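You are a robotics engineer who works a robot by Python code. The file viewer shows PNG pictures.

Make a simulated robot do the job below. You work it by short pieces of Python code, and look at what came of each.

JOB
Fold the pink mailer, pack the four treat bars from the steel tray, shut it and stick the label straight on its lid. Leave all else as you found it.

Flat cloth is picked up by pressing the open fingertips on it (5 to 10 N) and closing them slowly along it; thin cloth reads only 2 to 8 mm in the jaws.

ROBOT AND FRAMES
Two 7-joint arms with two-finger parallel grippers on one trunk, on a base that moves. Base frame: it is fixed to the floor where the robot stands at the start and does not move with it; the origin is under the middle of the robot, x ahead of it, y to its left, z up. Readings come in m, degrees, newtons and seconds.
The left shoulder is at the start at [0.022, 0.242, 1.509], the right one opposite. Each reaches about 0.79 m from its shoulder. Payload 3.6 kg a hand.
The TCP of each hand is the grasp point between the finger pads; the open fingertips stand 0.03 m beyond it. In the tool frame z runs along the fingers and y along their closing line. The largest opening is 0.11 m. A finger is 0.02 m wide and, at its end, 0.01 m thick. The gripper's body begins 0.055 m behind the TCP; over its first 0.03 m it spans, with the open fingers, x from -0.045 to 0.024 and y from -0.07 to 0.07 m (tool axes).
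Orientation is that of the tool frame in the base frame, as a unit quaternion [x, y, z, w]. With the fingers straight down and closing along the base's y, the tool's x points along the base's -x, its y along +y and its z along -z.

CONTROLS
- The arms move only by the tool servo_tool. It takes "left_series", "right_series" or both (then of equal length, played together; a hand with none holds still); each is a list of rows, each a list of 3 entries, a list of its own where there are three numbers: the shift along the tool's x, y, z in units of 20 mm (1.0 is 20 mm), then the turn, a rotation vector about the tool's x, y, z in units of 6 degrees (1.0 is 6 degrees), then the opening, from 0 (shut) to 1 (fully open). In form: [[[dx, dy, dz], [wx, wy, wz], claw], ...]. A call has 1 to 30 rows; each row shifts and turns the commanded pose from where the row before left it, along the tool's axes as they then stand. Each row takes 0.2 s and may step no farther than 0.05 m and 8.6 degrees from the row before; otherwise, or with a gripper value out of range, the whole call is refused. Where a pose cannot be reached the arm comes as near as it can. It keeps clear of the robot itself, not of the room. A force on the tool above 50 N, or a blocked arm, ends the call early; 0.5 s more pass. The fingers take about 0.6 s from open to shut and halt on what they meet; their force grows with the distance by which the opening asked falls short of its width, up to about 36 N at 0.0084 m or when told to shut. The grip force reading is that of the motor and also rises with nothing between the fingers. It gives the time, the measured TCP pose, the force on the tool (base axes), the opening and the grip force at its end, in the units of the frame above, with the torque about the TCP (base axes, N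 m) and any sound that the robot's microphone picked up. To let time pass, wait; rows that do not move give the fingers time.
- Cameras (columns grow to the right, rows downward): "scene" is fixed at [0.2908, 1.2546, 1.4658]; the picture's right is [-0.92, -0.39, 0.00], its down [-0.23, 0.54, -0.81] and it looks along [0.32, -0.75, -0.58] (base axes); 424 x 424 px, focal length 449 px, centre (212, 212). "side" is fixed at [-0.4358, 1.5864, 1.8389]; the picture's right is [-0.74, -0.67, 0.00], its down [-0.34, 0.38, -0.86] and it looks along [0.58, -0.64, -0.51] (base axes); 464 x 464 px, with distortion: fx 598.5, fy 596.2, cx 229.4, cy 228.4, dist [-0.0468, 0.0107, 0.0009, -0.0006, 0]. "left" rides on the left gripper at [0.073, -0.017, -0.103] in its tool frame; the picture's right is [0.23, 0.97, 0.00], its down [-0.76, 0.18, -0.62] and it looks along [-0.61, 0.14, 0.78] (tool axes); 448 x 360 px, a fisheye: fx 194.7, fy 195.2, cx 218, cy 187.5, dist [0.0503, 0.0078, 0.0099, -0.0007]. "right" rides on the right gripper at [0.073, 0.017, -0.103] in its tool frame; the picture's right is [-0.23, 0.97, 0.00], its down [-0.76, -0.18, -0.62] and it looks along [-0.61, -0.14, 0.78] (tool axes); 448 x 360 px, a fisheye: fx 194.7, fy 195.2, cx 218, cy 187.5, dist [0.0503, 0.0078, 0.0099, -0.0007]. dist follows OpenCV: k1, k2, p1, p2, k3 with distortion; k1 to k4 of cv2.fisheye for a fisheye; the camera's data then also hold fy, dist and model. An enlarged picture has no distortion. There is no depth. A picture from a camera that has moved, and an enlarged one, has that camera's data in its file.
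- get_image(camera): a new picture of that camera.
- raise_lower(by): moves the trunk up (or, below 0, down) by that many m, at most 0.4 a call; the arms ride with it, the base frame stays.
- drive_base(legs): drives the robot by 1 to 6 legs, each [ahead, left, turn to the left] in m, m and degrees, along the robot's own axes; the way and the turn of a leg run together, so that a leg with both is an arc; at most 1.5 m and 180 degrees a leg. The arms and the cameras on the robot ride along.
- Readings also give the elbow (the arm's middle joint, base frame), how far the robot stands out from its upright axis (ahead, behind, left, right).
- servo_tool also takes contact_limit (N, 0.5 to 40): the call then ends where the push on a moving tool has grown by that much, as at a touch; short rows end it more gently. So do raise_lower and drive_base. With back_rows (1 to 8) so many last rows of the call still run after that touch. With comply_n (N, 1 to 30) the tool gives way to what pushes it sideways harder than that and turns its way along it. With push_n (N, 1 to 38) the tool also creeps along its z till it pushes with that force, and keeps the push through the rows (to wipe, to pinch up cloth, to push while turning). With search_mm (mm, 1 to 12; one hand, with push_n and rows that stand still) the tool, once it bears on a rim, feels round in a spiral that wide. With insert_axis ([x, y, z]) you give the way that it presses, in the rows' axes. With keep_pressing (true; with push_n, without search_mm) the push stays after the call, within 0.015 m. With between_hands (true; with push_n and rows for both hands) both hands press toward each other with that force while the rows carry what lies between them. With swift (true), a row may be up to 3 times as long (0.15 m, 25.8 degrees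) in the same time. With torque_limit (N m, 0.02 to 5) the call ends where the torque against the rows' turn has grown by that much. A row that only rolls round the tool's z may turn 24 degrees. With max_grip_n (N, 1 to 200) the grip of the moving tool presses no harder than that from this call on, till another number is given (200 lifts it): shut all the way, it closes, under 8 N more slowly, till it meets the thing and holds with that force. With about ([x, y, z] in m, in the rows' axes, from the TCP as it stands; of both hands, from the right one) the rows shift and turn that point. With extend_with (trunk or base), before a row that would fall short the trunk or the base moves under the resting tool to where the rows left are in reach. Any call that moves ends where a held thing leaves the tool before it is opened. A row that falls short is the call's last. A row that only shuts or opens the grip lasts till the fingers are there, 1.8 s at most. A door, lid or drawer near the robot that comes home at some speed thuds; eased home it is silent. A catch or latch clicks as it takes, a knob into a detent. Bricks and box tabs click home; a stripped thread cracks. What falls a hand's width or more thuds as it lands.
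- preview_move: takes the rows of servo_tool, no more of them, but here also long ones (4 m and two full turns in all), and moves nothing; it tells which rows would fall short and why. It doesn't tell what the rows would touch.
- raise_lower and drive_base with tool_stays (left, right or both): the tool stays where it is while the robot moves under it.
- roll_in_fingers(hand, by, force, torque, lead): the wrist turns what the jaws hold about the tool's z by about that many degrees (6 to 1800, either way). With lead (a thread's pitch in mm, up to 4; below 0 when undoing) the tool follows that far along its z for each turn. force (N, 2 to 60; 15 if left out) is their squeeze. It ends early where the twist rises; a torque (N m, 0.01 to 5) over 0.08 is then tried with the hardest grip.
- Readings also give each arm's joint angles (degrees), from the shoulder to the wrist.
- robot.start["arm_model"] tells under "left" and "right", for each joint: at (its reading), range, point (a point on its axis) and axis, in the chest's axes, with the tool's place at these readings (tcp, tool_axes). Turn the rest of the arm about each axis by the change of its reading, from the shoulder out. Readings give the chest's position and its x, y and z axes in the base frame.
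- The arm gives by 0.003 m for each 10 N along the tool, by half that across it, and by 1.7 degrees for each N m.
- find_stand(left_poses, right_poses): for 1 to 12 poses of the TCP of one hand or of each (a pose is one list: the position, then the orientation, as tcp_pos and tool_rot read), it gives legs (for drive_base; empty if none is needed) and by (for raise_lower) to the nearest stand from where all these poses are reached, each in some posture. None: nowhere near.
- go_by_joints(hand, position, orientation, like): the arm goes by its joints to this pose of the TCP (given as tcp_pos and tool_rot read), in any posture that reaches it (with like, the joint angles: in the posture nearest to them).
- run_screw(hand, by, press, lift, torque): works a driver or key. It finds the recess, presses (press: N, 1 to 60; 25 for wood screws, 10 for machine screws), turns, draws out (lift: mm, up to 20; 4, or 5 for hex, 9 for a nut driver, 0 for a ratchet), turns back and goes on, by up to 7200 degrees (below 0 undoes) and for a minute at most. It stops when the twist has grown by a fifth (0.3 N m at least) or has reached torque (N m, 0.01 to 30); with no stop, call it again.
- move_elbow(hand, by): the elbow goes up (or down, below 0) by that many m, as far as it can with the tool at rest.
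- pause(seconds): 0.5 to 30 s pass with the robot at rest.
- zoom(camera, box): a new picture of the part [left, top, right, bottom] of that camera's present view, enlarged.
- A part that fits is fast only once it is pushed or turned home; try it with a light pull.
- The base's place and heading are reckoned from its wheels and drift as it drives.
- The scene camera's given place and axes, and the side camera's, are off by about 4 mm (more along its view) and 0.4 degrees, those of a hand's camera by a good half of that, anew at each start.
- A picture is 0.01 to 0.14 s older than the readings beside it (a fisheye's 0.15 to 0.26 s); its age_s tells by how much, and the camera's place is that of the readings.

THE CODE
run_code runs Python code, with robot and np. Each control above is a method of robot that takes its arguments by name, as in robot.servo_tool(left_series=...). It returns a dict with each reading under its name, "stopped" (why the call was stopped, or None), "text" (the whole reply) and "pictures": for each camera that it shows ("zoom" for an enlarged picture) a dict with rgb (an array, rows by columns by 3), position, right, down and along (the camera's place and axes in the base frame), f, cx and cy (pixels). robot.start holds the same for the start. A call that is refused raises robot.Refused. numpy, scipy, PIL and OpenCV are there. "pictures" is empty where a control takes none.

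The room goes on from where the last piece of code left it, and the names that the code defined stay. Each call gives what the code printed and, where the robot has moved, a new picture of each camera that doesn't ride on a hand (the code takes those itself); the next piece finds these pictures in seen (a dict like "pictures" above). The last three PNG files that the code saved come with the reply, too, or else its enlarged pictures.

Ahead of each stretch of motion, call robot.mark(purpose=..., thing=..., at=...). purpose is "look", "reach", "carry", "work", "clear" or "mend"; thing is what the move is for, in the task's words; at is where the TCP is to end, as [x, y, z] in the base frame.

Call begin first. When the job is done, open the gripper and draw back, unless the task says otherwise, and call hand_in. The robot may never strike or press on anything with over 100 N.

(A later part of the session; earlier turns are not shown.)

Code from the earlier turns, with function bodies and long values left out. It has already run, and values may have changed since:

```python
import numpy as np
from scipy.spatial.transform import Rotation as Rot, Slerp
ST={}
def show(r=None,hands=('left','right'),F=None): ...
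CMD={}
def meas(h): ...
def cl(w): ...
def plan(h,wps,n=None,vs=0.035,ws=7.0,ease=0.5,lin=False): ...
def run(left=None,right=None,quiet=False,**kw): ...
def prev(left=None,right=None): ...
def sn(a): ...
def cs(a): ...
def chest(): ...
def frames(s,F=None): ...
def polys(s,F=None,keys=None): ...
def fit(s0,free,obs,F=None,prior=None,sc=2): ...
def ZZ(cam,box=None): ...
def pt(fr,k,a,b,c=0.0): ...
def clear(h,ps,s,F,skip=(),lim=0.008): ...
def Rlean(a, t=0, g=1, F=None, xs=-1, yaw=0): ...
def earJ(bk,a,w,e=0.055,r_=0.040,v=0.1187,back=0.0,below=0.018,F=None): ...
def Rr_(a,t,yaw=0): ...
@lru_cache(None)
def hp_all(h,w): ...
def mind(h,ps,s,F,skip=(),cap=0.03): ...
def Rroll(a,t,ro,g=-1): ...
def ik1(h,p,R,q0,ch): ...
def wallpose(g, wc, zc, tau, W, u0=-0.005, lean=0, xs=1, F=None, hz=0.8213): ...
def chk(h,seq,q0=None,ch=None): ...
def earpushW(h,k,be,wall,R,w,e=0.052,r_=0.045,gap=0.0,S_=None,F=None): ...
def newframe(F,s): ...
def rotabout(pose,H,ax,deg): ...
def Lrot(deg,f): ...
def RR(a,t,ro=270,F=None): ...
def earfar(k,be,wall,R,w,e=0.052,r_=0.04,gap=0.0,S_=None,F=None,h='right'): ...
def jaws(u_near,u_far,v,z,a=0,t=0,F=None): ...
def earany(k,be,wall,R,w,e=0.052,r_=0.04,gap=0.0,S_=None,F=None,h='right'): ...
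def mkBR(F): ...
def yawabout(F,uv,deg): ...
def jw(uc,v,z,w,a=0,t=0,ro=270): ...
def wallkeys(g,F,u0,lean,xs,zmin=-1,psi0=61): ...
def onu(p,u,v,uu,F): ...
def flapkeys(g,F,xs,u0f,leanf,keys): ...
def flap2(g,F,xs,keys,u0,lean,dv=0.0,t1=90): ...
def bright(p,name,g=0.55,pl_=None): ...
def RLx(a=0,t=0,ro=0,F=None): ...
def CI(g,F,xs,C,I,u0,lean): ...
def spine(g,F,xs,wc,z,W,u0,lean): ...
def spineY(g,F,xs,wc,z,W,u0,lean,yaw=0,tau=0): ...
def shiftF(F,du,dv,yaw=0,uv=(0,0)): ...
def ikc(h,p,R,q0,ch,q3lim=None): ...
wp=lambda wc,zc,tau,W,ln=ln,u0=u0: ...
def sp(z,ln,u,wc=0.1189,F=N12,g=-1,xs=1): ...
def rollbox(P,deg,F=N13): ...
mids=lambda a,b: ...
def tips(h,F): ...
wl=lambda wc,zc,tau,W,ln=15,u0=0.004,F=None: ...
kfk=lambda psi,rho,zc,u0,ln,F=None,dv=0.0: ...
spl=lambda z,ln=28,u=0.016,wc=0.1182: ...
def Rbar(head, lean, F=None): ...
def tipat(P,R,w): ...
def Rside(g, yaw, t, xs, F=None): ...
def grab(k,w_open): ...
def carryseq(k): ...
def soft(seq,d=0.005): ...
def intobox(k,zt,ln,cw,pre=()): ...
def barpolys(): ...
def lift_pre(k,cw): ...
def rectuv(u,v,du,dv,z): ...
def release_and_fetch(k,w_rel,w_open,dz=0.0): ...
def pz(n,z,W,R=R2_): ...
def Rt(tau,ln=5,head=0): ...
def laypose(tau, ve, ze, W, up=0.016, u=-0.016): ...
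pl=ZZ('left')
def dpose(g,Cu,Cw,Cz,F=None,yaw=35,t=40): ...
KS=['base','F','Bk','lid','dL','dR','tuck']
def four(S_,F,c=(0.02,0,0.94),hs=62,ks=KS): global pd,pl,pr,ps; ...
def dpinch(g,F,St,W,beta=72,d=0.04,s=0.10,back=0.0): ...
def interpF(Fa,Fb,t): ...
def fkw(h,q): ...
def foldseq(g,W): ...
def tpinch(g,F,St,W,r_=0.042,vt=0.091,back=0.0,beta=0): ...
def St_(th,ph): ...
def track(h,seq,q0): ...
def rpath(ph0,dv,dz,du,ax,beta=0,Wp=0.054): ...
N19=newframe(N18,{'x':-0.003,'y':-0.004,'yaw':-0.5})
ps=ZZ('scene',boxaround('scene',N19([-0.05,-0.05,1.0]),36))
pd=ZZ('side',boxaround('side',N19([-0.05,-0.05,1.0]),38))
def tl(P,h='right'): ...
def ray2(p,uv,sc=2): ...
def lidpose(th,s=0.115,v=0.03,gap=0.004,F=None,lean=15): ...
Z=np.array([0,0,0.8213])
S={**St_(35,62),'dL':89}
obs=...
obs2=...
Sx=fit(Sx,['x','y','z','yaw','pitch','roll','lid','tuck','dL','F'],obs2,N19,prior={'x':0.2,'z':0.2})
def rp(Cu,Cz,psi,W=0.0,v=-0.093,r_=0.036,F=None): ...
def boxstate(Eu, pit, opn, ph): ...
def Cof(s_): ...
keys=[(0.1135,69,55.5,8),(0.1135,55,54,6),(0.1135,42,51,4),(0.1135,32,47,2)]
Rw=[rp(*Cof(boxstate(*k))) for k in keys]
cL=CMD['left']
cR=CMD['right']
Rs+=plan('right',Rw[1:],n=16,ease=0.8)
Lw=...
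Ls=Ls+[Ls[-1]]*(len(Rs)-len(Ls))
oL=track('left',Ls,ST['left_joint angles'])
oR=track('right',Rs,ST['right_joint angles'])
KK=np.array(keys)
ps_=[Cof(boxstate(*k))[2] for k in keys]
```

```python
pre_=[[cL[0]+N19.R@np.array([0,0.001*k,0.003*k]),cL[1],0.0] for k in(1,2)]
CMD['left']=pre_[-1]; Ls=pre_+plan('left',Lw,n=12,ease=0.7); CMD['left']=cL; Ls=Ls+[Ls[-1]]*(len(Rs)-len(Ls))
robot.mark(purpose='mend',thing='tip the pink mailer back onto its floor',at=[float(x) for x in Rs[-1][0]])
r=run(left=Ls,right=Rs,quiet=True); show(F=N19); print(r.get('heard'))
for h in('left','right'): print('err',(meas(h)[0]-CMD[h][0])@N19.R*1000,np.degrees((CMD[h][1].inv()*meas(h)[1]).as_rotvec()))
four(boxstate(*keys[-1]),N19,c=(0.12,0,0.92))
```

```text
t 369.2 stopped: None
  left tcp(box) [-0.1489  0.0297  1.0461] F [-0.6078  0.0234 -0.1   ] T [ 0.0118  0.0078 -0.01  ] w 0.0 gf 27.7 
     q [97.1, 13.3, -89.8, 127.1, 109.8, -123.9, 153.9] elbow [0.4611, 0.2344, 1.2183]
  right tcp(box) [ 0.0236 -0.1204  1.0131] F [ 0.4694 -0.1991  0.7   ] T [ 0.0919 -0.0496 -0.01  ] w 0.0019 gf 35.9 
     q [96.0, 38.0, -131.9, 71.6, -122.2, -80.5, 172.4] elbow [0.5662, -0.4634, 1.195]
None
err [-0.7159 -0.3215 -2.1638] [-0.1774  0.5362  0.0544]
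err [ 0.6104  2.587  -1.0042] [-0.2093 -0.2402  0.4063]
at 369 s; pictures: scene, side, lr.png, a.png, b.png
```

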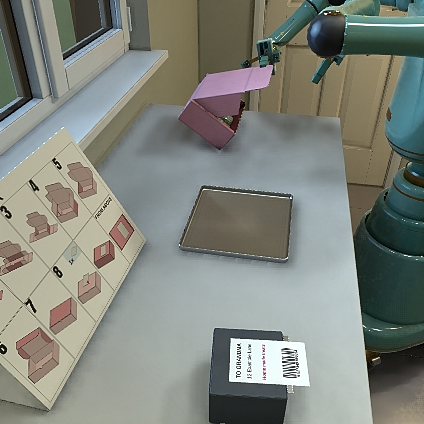

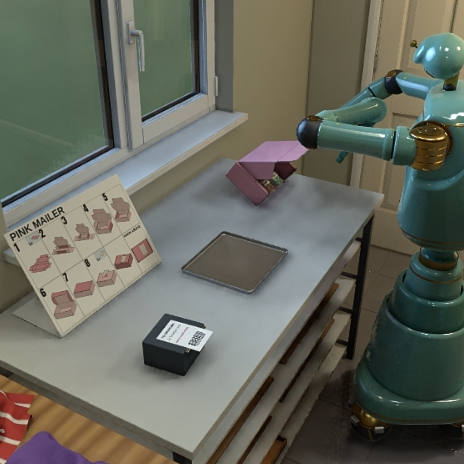

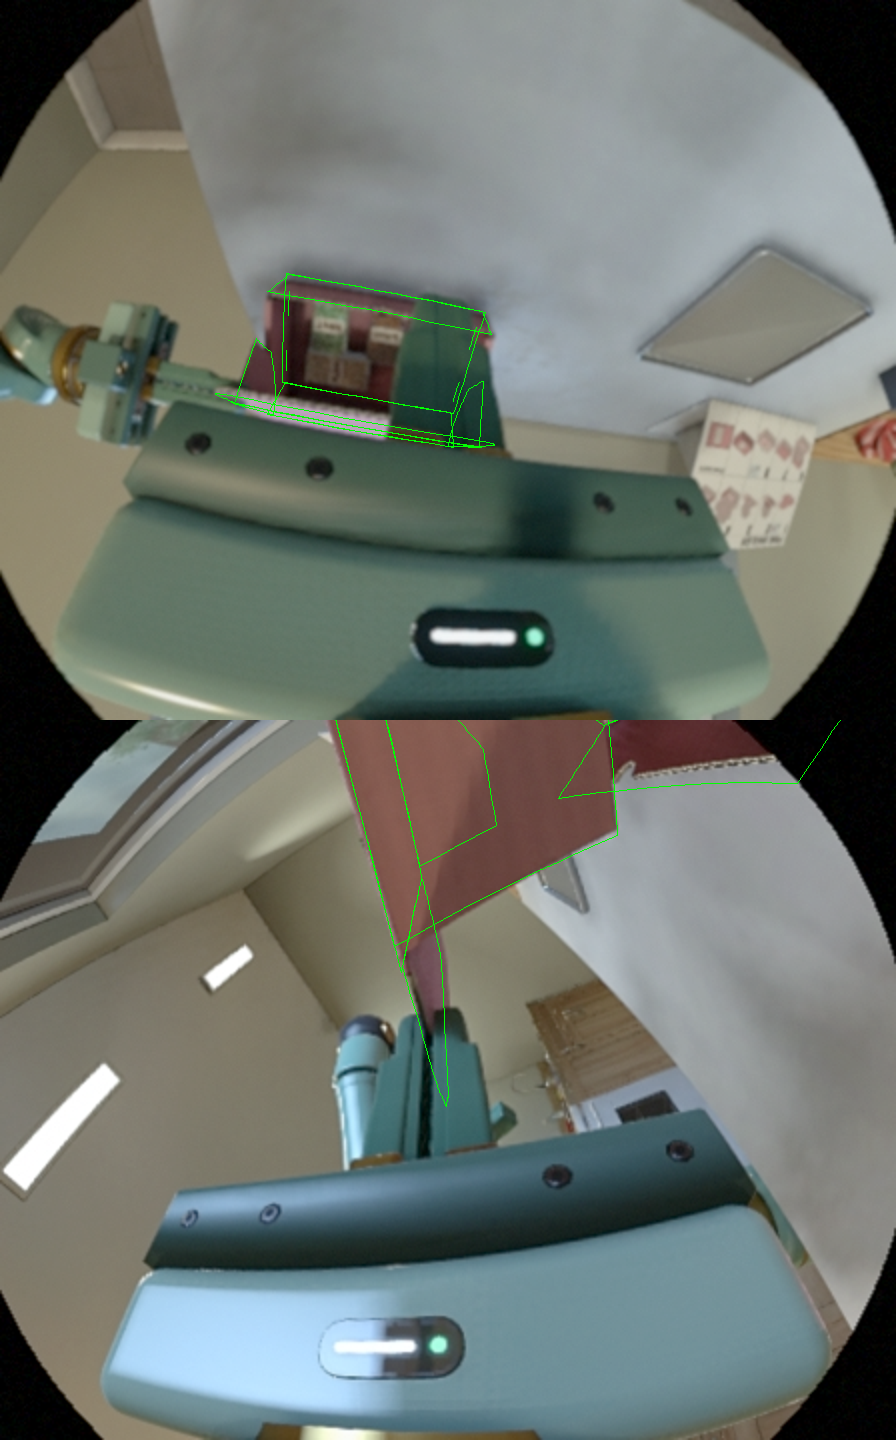

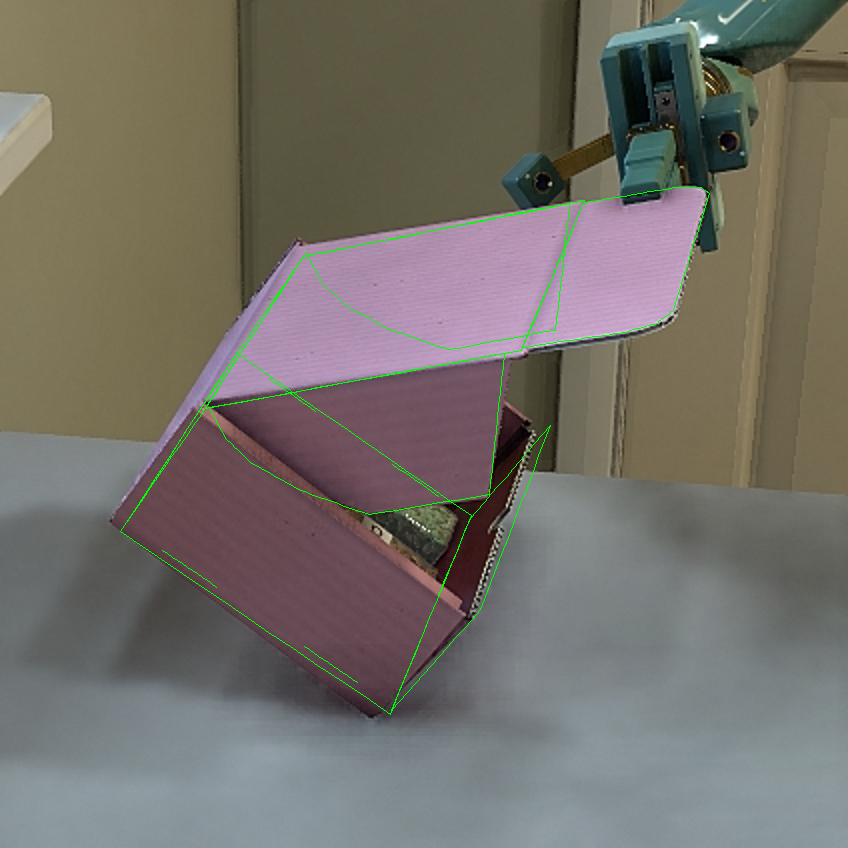

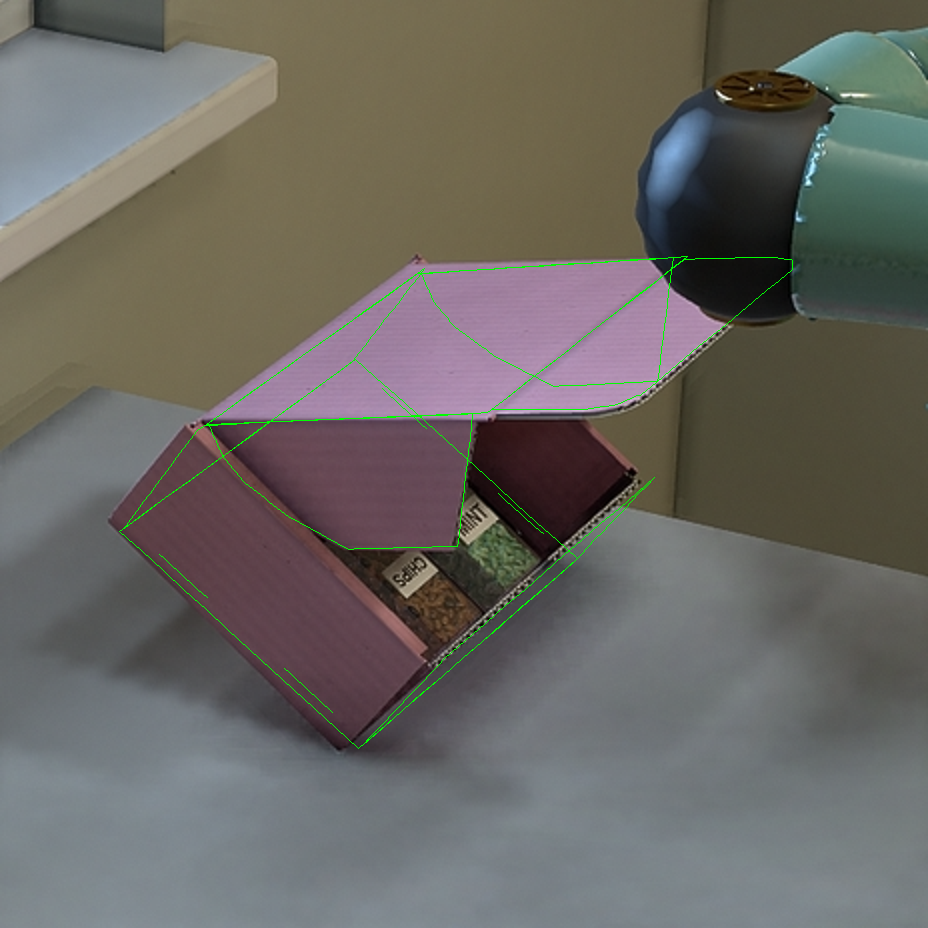

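```python
pl2=ZZ('left',[120,120,260,240]); bright(pl2,'a.png',0.6)
obs=[(ps,'base',(-0.08,0.124),(371,718)),(ps,'base',(0.08,0.124),(110,521)),(ps,'Bk',(0.074,0.12),(201,402)),(ps,'Bk',(0.074,-0.12),(300,241)),(ps,'F',(0.073,-0.12),(471,617)),(ps,'F',(0.073,0.12),(535,430)),(ps,'lid',(0.156,0.112),(525,355)),(ps,'dL',(0.0655,-0.126),(490,496)),
     (pd,'base',(-0.08,0.124),(340,752)),(pd,'base',(0.08,0.124),(108,521)),(pd,'Bk',(0.074,0.12),(196,422)),(pd,'Bk',(0.074,-0.12),(418,257)),(pd,'F',(0.073,-0.12),(428,667)),(pd,'F',(0.073,0.12),(641,480)),(pd,'lid',(0.156,0.112),(492,419)),(pd,'dL',(0.0655,-0.126),(457,547)),(ps,'tuck',(0.062,0.102),(662,329)),(pd,'tuck',(0.062,0.102),(628,408))]
Sx=fit(boxstate(*keys[-1]),['x','y','z','yaw','pitch','roll','lid','tuck','dL','F'],obs,N19,prior={'x':0.2,'z':0.2})
fr=frames(Sx,N19)
for nm,k,ab in(('E L','base',(-0.08,0.124)),('E R','base',(-0.08,-0.124)),('H L','lid',(0,0.112)),('H R','lid',(0,-0.112)),('C L','tuck',(0,0.108)),('C R','tuck',(0,-0.108)),('tip','tuck',(0.068,0))):
    print(nm,(N19.inv(pt(fr,k,*ab))-Z).round(4))
print('crease in right tool',tl(pt(fr,'tuck',0,-0.108)))
```

```text
{'x': 0.188, 'y': 0.0016, 'z': 0.8676, 'yaw': 1.2, 'pitch': -36.0, 'roll': -0.5, 'lid': 39.8, 'tuck': -0.2, 'dL': 91.0, 'F': 85.6}
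res mm [0.9 1.2 2.8 0.7 1.2 0.2 0.7 0.6 1.9 1.7 1.5 0.6 2.8 1.4 0.7 0.2 0.6 3.6]
E L [ 0.1222  0.1229 -0.0012]
E R [ 0.1258 -0.1223  0.0007]
H L [0.2056 0.1134 0.1499]
H R [ 0.2089 -0.1081  0.1516]
C L [0.0551 0.1075 0.1835]
C R [ 0.0582 -0.1061  0.1851]
tip [-0.0089 -0.0001  0.1991]
crease in right tool [ 0.0353 -0.0015  0.0142]
at 369 s; pictures: a.png
```

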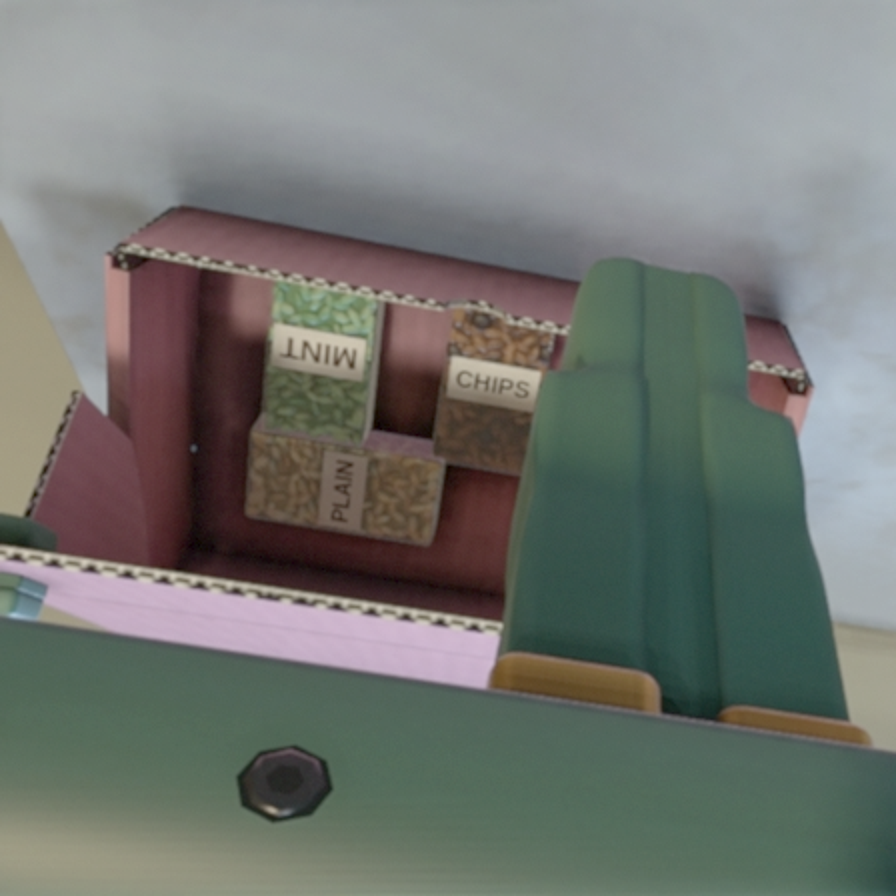

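```python
keys=[(0.118,30,44,0),(0.075,22,39,0),(0.015,11,30,0),(-0.03,0,20,0)]
print([np.round(Cof(boxstate(*k)),3) for k in keys])
Rw=[rp(*Cof(boxstate(*k))) for k in keys]
cR=CMD['right']; Rs=plan('right',Rw,vs=0.012,ease=0.8)
prev(right=Rs)
robot.mark(purpose='mend',thing='set the pink mailer flat and nearer',at=[float(x) for x in Rs[-1][0]])
r=run(right=Rs,quiet=True); show(F=N19,hands=('right',)); print(r.get('heard'))
four(boxstate(*keys[-1]),N19,c=(0.05,0,0.90))
```

```text
[array([ 0.067,  0.179, 14.   ]), array([ 0.045,  0.171, 17.   ]), array([ 0.008,  0.152, 19.   ]), array([-0.019,  0.126, 20.   ])]
preview right 13 every row is in reach
t 372.1 stopped: None
  right tcp(box) [-0.0537 -0.1224  0.9601] F [-0.4929 -0.4088  3.5   ] T [ 0.0997 -0.3576 -0.04  ] w 0.002 gf 36.2 
     q [91.1, 44.9, -133.6, 85.8, -125.7, -73.0, 163.4] elbow [0.5478, -0.4997, 1.1748]
None
at 372 s; pictures: scene, side, lr.png, a.png, b.png
```

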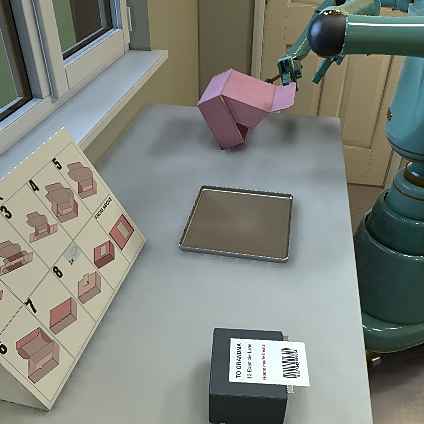

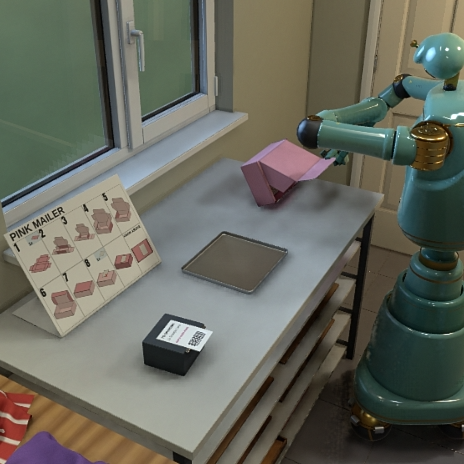

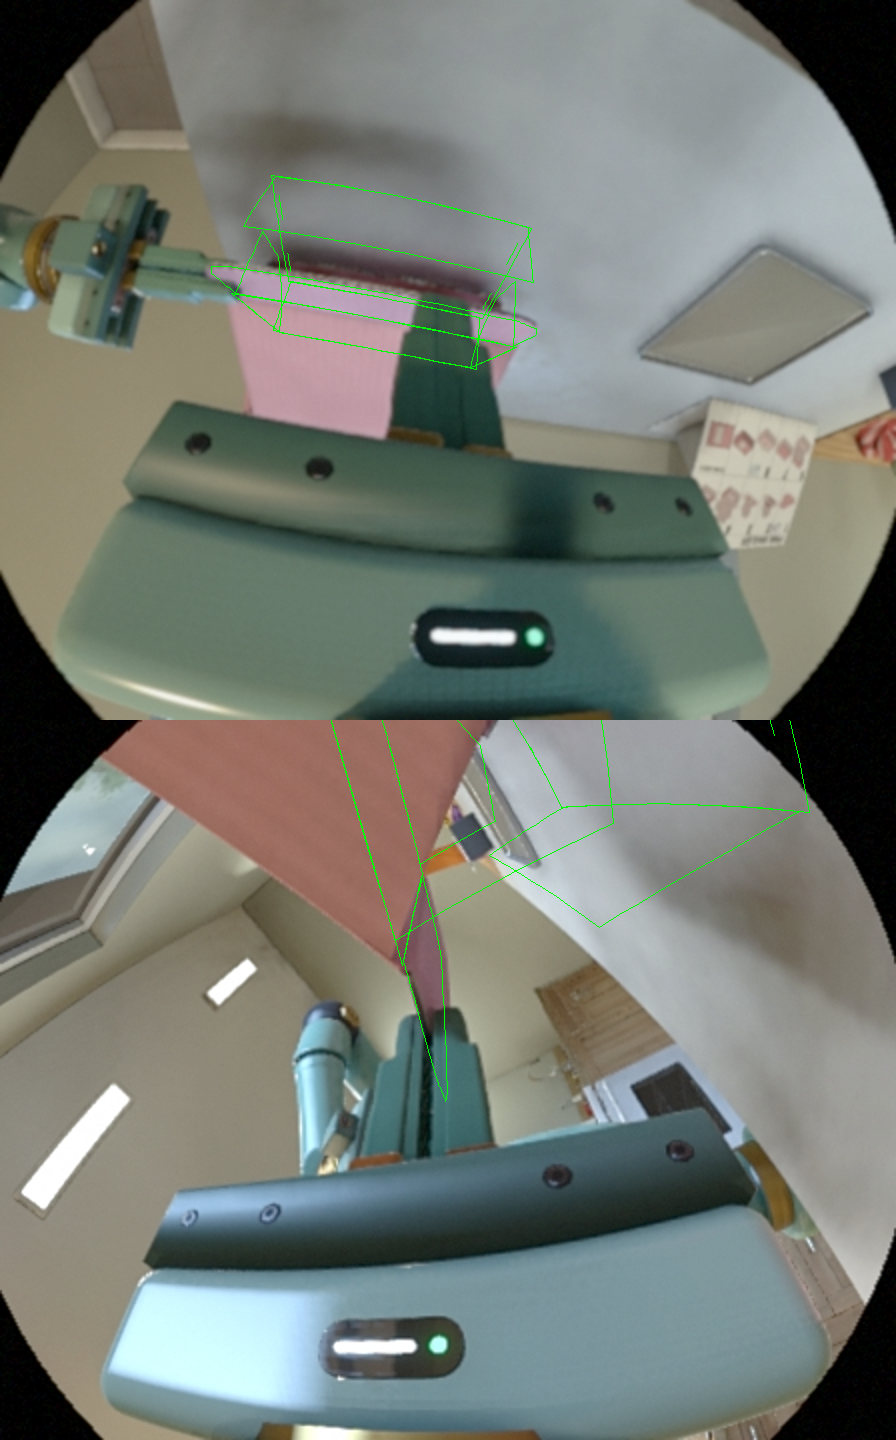

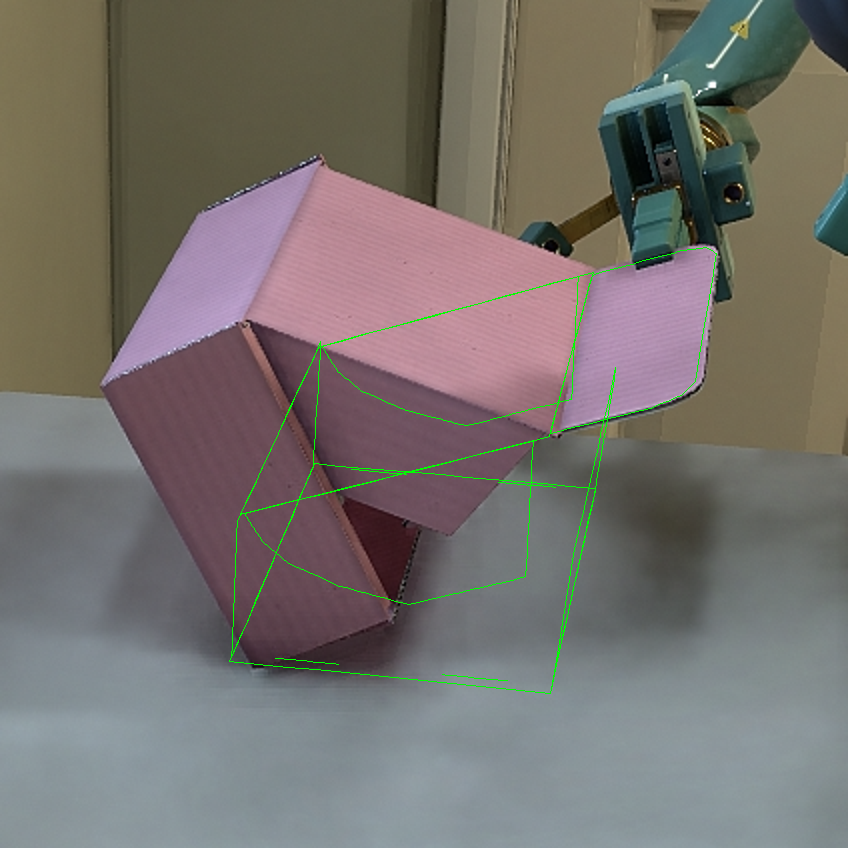

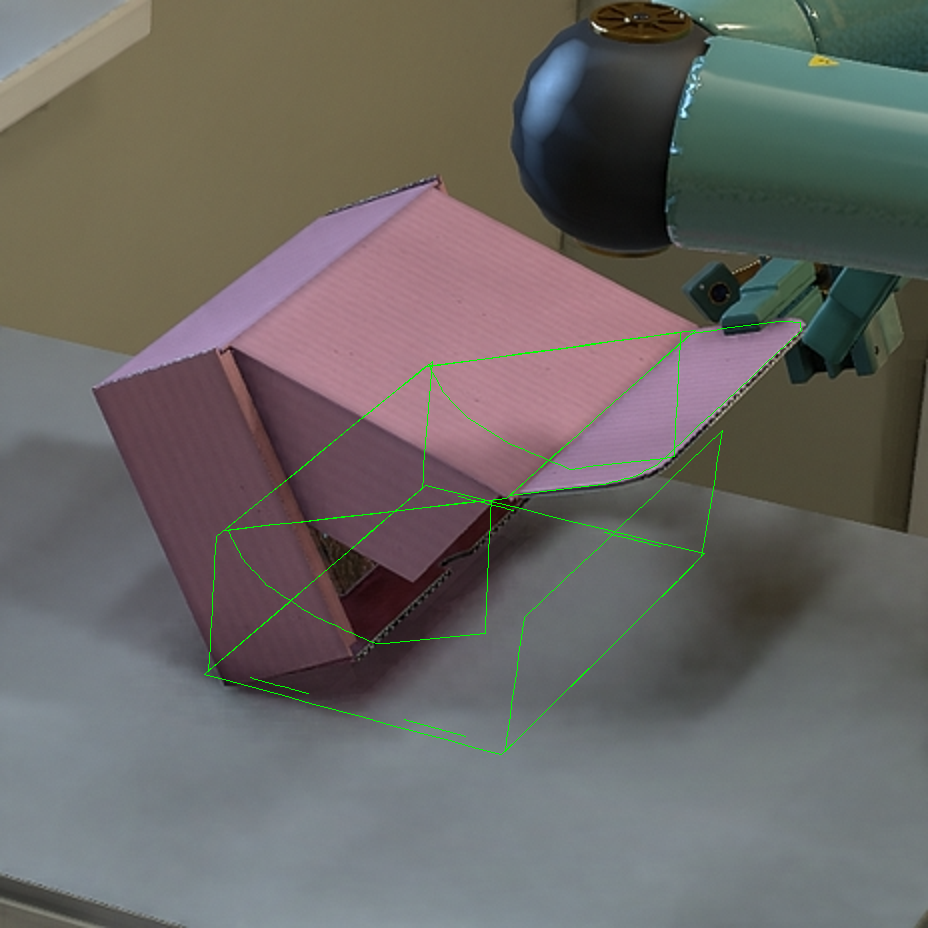

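```python
obs=[(ps,'base',(-0.08,0.124),(253,668)),(ps,'base',(0.08,0.124),(101,384)),(ps,'base',(0.08,-0.124),(198,213)),(ps,'Bk',(0.074,0.12),(246,322)),(ps,'Bk',(0.074,-0.12),(322,157)),(ps,'F',(0.073,-0.12),(392,621)),(ps,'lid',(0.156,0.112),(556,436)),(ps,'dL',(0.0655,-0.126),(451,536)),(ps,'tuck',(0.062,0.102),(692,399)),
     (pd,'base',(-0.08,0.124),(225,686)),(pd,'base',(0.08,0.124),(93,388)),(pd,'Bk',(0.074,0.12),(228,349)),(pd,'Bk',(0.074,-0.12),(439,177)),(pd,'F',(0.073,-0.12),(356,659)),(pd,'lid',(0.156,0.112),(507,497)),(pd,'dL',(0.0655,-0.126),(415,582)),(pd,'tuck',(0.062,0.102),(652,475))]
Sx=fit(boxstate(0.12,63,46,-37),['x','y','z','yaw','pitch','roll','lid','tuck','dL','F'],obs,N19,prior={'x':0.2,'z':0.2})
fr=frames(Sx,N19)
for nm,k,ab in(('E L','base',(-0.08,0.124)),('E R','base',(-0.08,-0.124)),('H L','lid',(0,0.112)),('H R','lid',(0,-0.112)),('C L','tuck',(0,0.108)),('C R','tuck',(0,-0.108)),('tip','tuck',(0.068,0))):
    print(nm,(N19.inv(pt(fr,k,*ab))-Z).round(4))
print('crease in right tool',tl(pt(fr,'tuck',0,-0.108)))
for pit,opn in((47,48),(36,50),(30,50),(24,50),(18,50)):
    c_=Cof(boxstate(0.118,pit,opn,-18)); out=[]
    for roll in(20,15,10,5,0,-10):
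        et=np.array([-cs(c_[2]),sn(c_[2])]); P=np.array(c_[:2])+0.036*et
        q,res,mg=ik1('right',*rp(P[0],P[1],roll,r_=0)[:2],ST['right_joint angles'],chest()); out.append((roll,round(float(res),3),int(q[2]),int(q[6])))
    print(pit,np.round(c_,3),out)
```

```text
{'x': 0.1549, 'y': 0.0001, 'z': 0.8915, 'yaw': 1.8, 'pitch': -62.3, 'roll': -0.8, 'lid': 43.1, 'tuck': -35.2, 'dL': 87.1, 'F': 85.4}
res mm [1.3 1.  2.2 1.7 1.6 0.6 1.8 0.3 0.9 2.1 1.1 2.1 2.1 0.2 4.3 0.5 3.6]
E L [ 0.1158  0.1215 -0.0007]
E R [ 0.1205 -0.1237  0.0009]
H L [0.1238 0.1109 0.1716]
H R [ 0.1281 -0.1106  0.1731]
C L [-0.0236  0.1039  0.1265]
C R [-0.0195 -0.1097  0.1279]
tip [-0.0854 -0.004   0.1482]
crease in right tool [ 0.0359 -0.0015  0.0125]
47 [ 0.017  0.167 19.   ] [(20, 0.0, -132, 171), (15, 0.0, -131, 166), (10, 0.0, -131, 162), (5, 0.0, -130, 157), (0, 0.0, -129, 152), (-10, 0.0, -127, 143)]
36 [ 0.052  0.188 32.   ] [(20, 0.032, -146, 171), (15, 0.0, -139, 171), (10, 0.0, -129, 170), (5, 0.0, -128, 165), (0, 0.0, -128, 160), (-10, 0.0, -126, 151)]
30 [ 0.072  0.194 38.   ] [(20, 0.079, -146, 171), (15, 0.032, -146, 171), (10, 0.0, -139, 171), (5, 0.0, -127, 170), (0, 0.0, -127, 165), (-10, 0.0, -125, 156)]
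24 [ 0.092  0.198 44.   ] [(20, 0.129, -146, 171), (15, 0.083, -146, 171), (10, 0.038, -146, 171), (5, 0.0, -142, 171), (0, 0.0, -126, 170), (-10, 0.0, -124, 161)]
18 [ 0.113  0.2   50.   ] [(20, 0.179, -146, 171), (15, 0.135, -146, 171), (10, 0.093, -146, 171), (5, 0.051, -146, 171), (0, 0.012, -146, 171), (-10, 0.0, -123, 167)]
at 372 s; pictures: none, as the robot has not moved
```

```python
N20=shiftF(N19,0,0.001,yaw=1.1,uv=(0.118,0))
def wpinch(s_,F,W,back=0.0,ut=-0.046,zt=0.047,rl=30,g=1):
    T=frames(s_,F)['base']; P=(T@[ut,g*0.119,zt,1])[:3]
    z=T[:3,:3]@[sn(rl),0,-cs(rl)]; x=T[:3,:3]@[-cs(rl),0,-sn(rl)]
    R=Rot.from_matrix(np.stack([x,np.cross(z,x),z],1)); return [P-z*(0.03+back),R,cl(W)]
def fork(s_,roll,W,F=None):
    c_=Cof(s_); P=np.array(c_[:2])+0.036*np.array([-cs(c_[2]),sn(c_[2])]); return rp(P[0],P[1],roll,W,r_=0)
n=16; cL=CMD['left']; cR=CMD['right']
tt=np.arange(1,n+1)/n; tt=0.3*tt+0.7*(3*tt**2-2*tt**3); pits=62.3+(30-62.3)*tt
Rs=[];SS=[]
for pit in pits:
    opn=np.interp(pit,[30,47,62.3],[50,48,45.3]); th=opn-pit
    if pit>=45: roll=np.interp(pit,[45,62.3],[16,20]); s_=boxstate(0.118,pit,opn,th-roll); W=0
    else: roll=np.interp(pit,[30,45],[5,16]); s_=boxstate(0.118,pit,opn,-16); W=np.interp(pit,[30,45],[0.021,0.009])
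    Rs.append(fork(s_,roll,W)); SS.append(s_)
# fewer, larger steps of the opening
for x in Rs:
    if x[2]>0: x[2]=cl(0.012 if x[2]*0.11<0.014 else (0.017 if x[2]*0.11<0.0185 else 0.021))
pre=wpinch(SS[-1],N20,0.03,back=0.065); SL=Slerp([0,1],Rot.concatenate([cL[1],pre[1]]))
Ls=plan('left',[tipat(N19(Z+[-0.115,0.08,0.15]),SL(0.5),0.015),tipat(N19(Z+[-0.04,0.115,0.105]),SL(0.95),0.03),pre],n=n,ease=0.7)
oL=track('left',Ls,ST['left_joint angles']); oR=track('right',Rs,ST['right_joint angles'])
for i,(l,r_) in enumerate(zip(Ls,Rs)):
    Wp=l[1].apply(hp_all('left',round(l[2]*0.11,3)))+l[0]
    print(i,round(pits[i]),(N19.inv(l[0]+l[1].apply([0,0,0.03]))-Z).round(3),mind('left',l,SS[i],N20,cap=0.05),round(Wp[:,2].min()-0.82,3),oL[i][0].round(0),round(oL[i][1],3),'|',(N19.inv(r_[0])-Z).round(3),round(r_[2]*.11,3),round(oR[i][1],3))
prev(left=Ls); prev(right=Rs)
```

```text
0 61 [-0.133  0.035  0.195] (0.05, None) 0.194 [  96.   14.  -91.  128.  107. -125.  155.] 0.0 | [-0.054 -0.123  0.142] 0.0 0.0
1 60 [-0.131  0.042  0.188] (0.05, None) 0.186 [  95.   15.  -93.  130.  104. -125.  156.] 0.0 | [-0.051 -0.123  0.145] 0.0 0.0
2 58 [-0.127  0.051  0.179] (0.048785821920718626, 'tuck') 0.176 [  94.   16.  -95.  132.   99. -127.  158.] 0.0 | [-0.047 -0.123  0.15 ] 0.0 0.0
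3 56 [-0.123  0.062  0.168] (0.04368948644028238, 'tuck') 0.165 [  92.   18.  -98.  134.   93. -128.  159.] 0.0 | [-0.042 -0.123  0.155] 0.0 0.0
4 54 [-0.118  0.073  0.157] (0.04358606106288994, 'tuck') 0.153 [  90.   19. -101.  136.   87. -130.  161.] 0.0 | [-0.037 -0.123  0.161] 0.0 0.0
5 52 [-0.112  0.085  0.145] (0.04927812997745817, 'tuck') 0.14 [  88.   21. -105.  137.   79. -131.  162.] 0.0 | [-0.03  -0.123  0.167] 0.0 0.0
6 49 [-0.097  0.096  0.131] (0.05, None) 0.126 [  86.   23. -109.  136.   69. -128.  160.] 0.0 | [-0.023 -0.123  0.173] 0.0 0.0
7 46 [-0.075  0.106  0.118] (0.05, None) 0.112 [  86.   25. -113.  132.   58. -123.  156.] 0.0 | [-0.015 -0.123  0.179] 0.0 0.0
8 43 [-0.052  0.113  0.108] (0.05, None) 0.097 [  86.   26. -116.  128.   50. -118.  154.] 0.0 | [-0.006 -0.123  0.187] 0.012 0.0
9 41 [-0.031  0.116  0.103] (0.05, None) 0.085 [  87.   26. -118.  125.   45. -113.  153.] 0.0 | [ 0.003 -0.123  0.193] 0.012 0.0
10 38 [-0.011  0.119  0.098] (0.05, None) 0.079 [  88.   26. -119.  121.   42. -107.  150.] 0.0 | [ 0.012 -0.123  0.199] 0.017 0.0
11 36 [0.009 0.12  0.094] (0.05, None) 0.074 [  89.   25. -120.  117.   40. -102.  148.] 0.0 | [ 0.02  -0.123  0.204] 0.017 0.0
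12 34 [0.027 0.12  0.092] (0.040441880564498156, 'dL') 0.071 [  90.   24. -120.  113.   38.  -97.  146.] 0.0 | [ 0.028 -0.123  0.208] 0.017 0.0
13 32 [0.044 0.119 0.09 ] (0.03186400887469219, 'dL') 0.069 [  90.   24. -121.  110.   37.  -94.  144.] 0.0 | [ 0.034 -0.123  0.212] 0.021 0.0
14 31 [0.056 0.118 0.09 ] (0.027203059940162727, 'dL') 0.068 [  91.   23. -121.  107.   37.  -91.  143.] 0.0 | [ 0.039 -0.123  0.214] 0.021 0.0
15 30 [0.065 0.117 0.09 ] (0.02513928759258109, 'dL') 0.068 [  91.   22. -121.  105.   37.  -89.  142.] 0.0 | [ 0.043 -0.123  0.215] 0.021 0.0
preview left 16 every row is in reach
preview right 16 every row is in reach
at 372 s; pictures: scene, side
```

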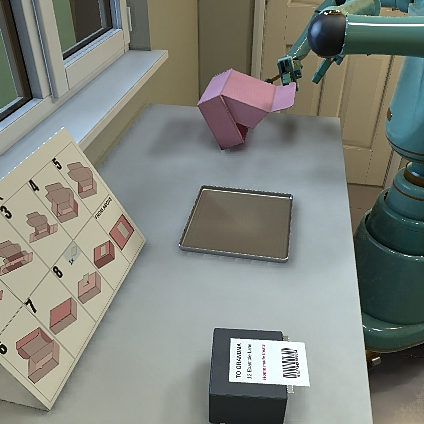

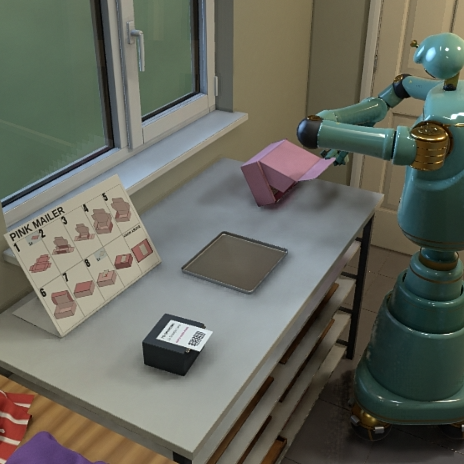

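```python
robot.mark(purpose='mend',thing='tip the pink mailer back and reach its side wall',at=[float(x) for x in Ls[-1][0]])
r=run(left=Ls,right=Rs,quiet=True); show(F=N19); print(r.get('heard'))
KS2=list(KS)+['L1','L2','L3']
four(SS[-1],N20,c=(0.12,0,0.92),ks=KS2)
```

```text
t 375.8 stopped: None
  left tcp(box) [0.0355 0.1162 0.9252] F [ 0.3917 -0.0809  0.3   ] T [-0.0196  0.004  -0.01  ] w 0.0301 gf 0.1 
     q [88.5, 23.3, -118.0, 105.6, 36.0, -89.8, 139.7] elbow [0.43, 0.2851, 1.1584]
  right tcp(box) [ 0.0407 -0.1216  1.0349] F [-0.3917  0.0809  1.2   ] T [0.0334 0.0135 0.    ] w 0.0209 gf 0.4 
     q [96.1, 37.8, -127.9, 68.4, -125.4, -81.1, 170.5] elbow [0.5657, -0.4597, 1.1953]
None
at 376 s; pictures: scene, side, lr.png, a.png, b.png
```

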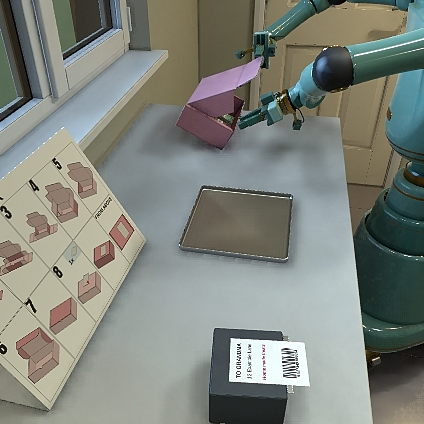

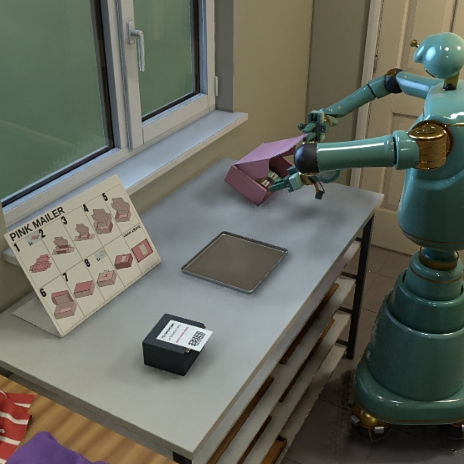

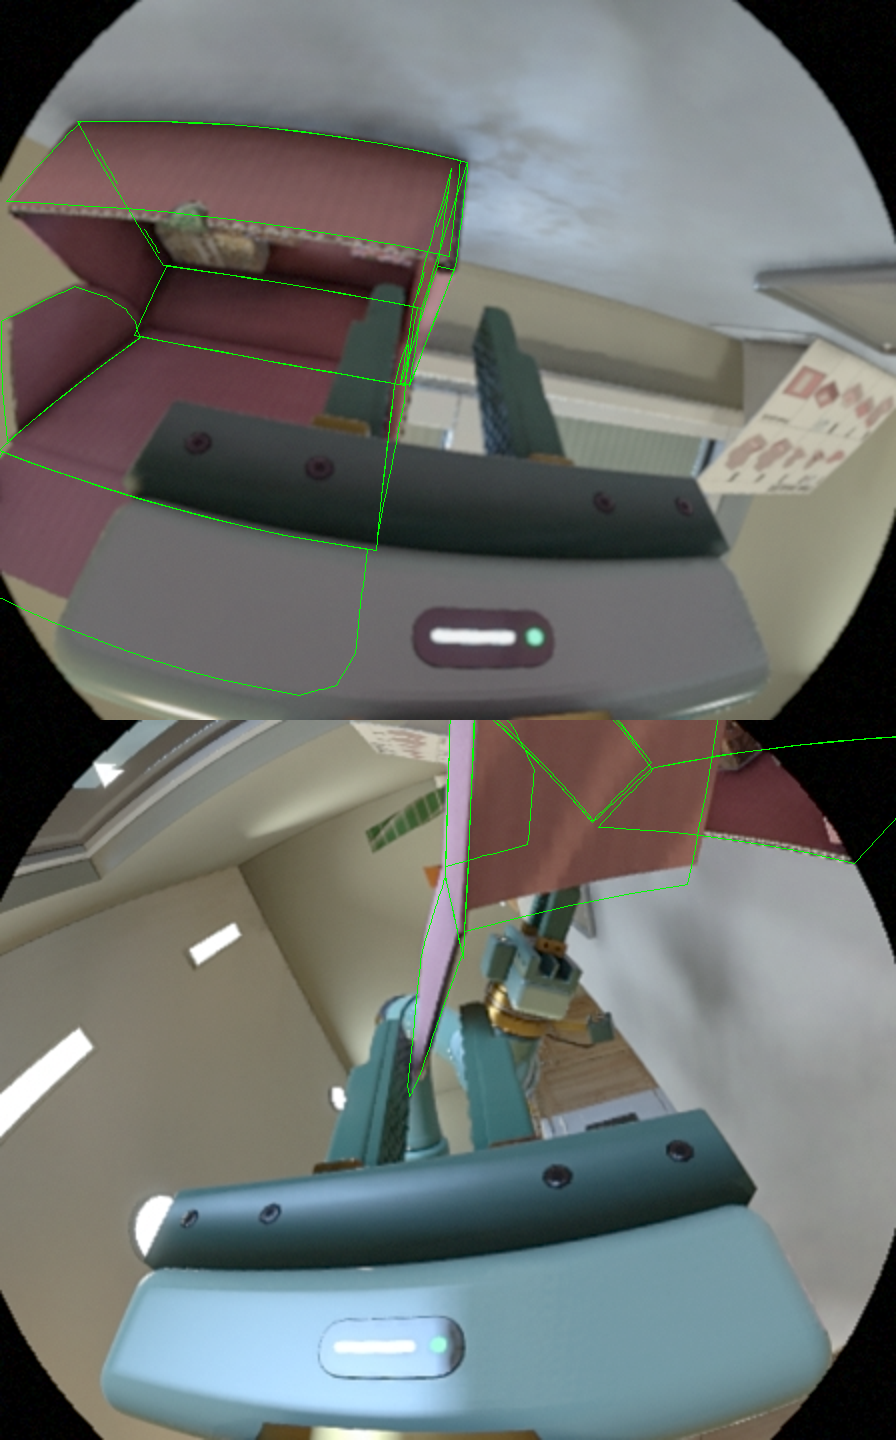

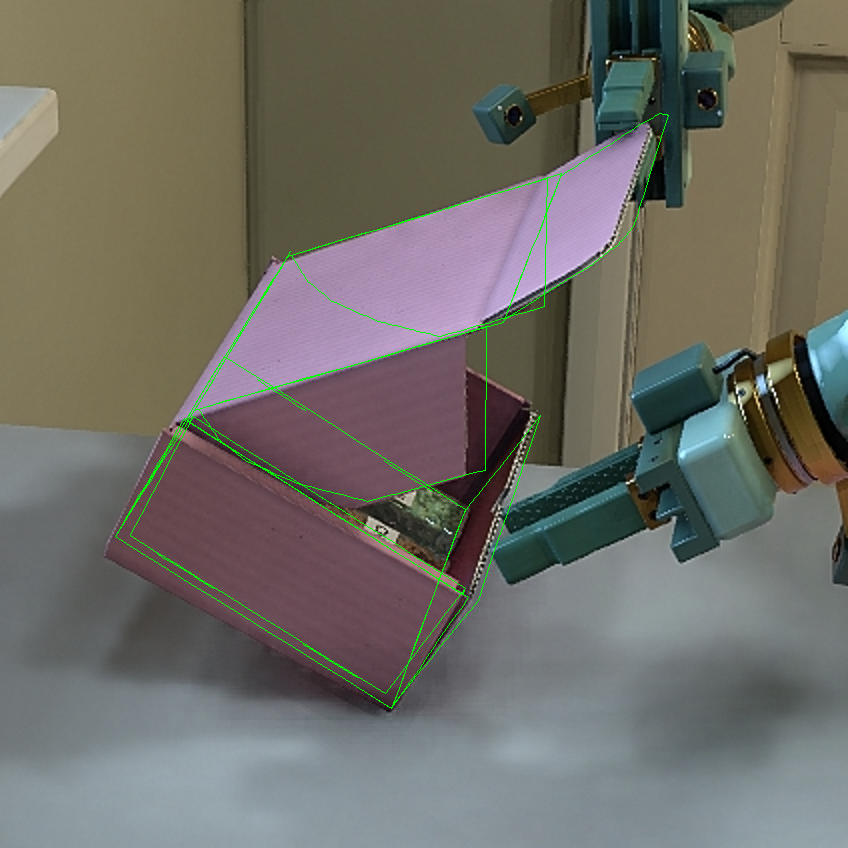

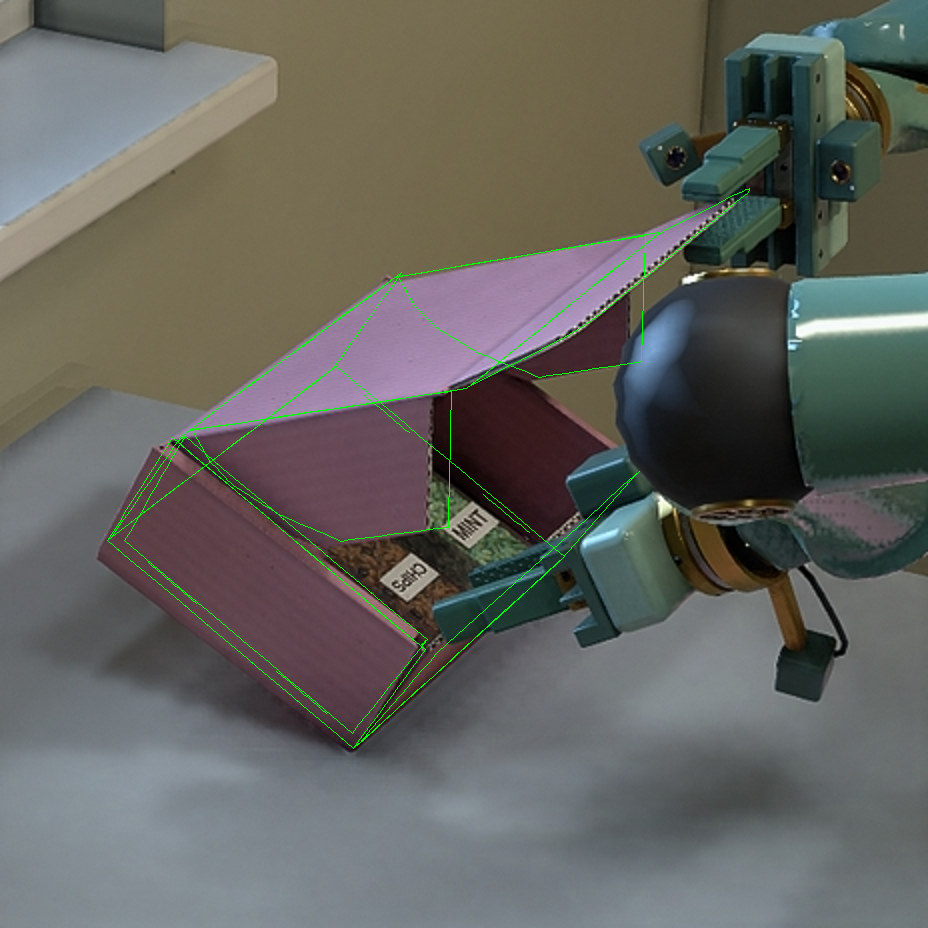

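```python
obs=[(ps,'base',(-0.08,0.124),(391,712)),(ps,'base',(0.08,0.124),(105,555)),(ps,'Bk',(0.074,0.12),(174,426)),(ps,'Bk',(0.074,-0.12),(273,258)),(ps,'F',(0.073,-0.12),(473,599)),(ps,'F',(0.073,0.12),(535,413)),(ps,'lid',(0.156,0.112),(481,327)),(ps,'dL',(0.0655,-0.126),(467,477)),(ps,'tuck',(0.068,-0.088),(651,130)),
     (pd,'base',(-0.08,0.124),(351,752)),(pd,'base',(0.08,0.124),(98,555)),(pd,'Bk',(0.074,0.12),(163,444)),(pd,'Bk',(0.074,-0.12),(388,277)),(pd,'F',(0.073,-0.12),(430,651)),(pd,'lid',(0.156,0.112),(447,391)),(pd,'dL',(0.0655,-0.126),(428,528)),
     (pl,'base',(-0.08,0.124),(465,161)),(pl,'base',(-0.08,-0.124),(80,123)),(pl,'F',(0.073,-0.12),(451,266)),(pl,'F',(0.073,0.12),(10,209))]
Sx=fit(SS[-1],['x','y','z','yaw','pitch','roll','lid','tuck','dL','F'],obs,N20,prior={'x':0.2,'z':0.2})
fr=frames(Sx,N20)
for nm,k,ab in(('E L','base',(-0.08,0.124)),('E R','base',(-0.08,-0.124)),('H L','lid',(0,0.112)),('C R','tuck',(0,-0.108)),('tip','tuck',(0.068,0))):
    print(nm,(N20.inv(pt(fr,k,*ab))-Z).round(4))
print('crease in right tool',tl(pt(fr,'tuck',0,-0.108)))
pl2=ZZ('left',[150,80,280,200]); bright(pl2,'a.png',0.6,polys(Sx,N20,['F','L2']))
g_=wpinch(Sx,N20,0.03); print(clear('left',g_,Sx,N20,lim=0.012), (N20.inv(g_[0])-Z).round(4), tl(g_[0],'left'))
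```

```text
{'x': 0.1892, 'y': -0.0007, 'z': 0.8574, 'yaw': 0.3, 'pitch': -26.8, 'roll': -0.4, 'lid': 40.1, 'tuck': -8.8, 'dL': 87.0, 'F': 84.8}
res mm [1.4 1.3 1.3 1.1 0.4 1.  0.2 0.2 1.9 1.4 0.6 0.8 1.9 0.2 0.9 1.6 2.4 1.7 2.7 1.7]
E L [ 0.1183  0.1215 -0.0003]
E R [ 0.1188 -0.1237  0.0012]
H L [0.2247 0.1107 0.1354]
C R [ 0.0815 -0.1067  0.1932]
tip [0.0232 0.0002 0.2263]
crease in right tool [0.0448 0.016  0.015 ]
[('f+', 'L1', 10.2), ('f+', 'L2', 11.4), ('f-', 'F', 10.9), ('f-', 'L2', 11.2), ('f-', 'L3', 10.0)] [0.1016 0.1184 0.073 ] [-0.0056  0.0017  0.0707]
at 376 s; pictures: a.png
```

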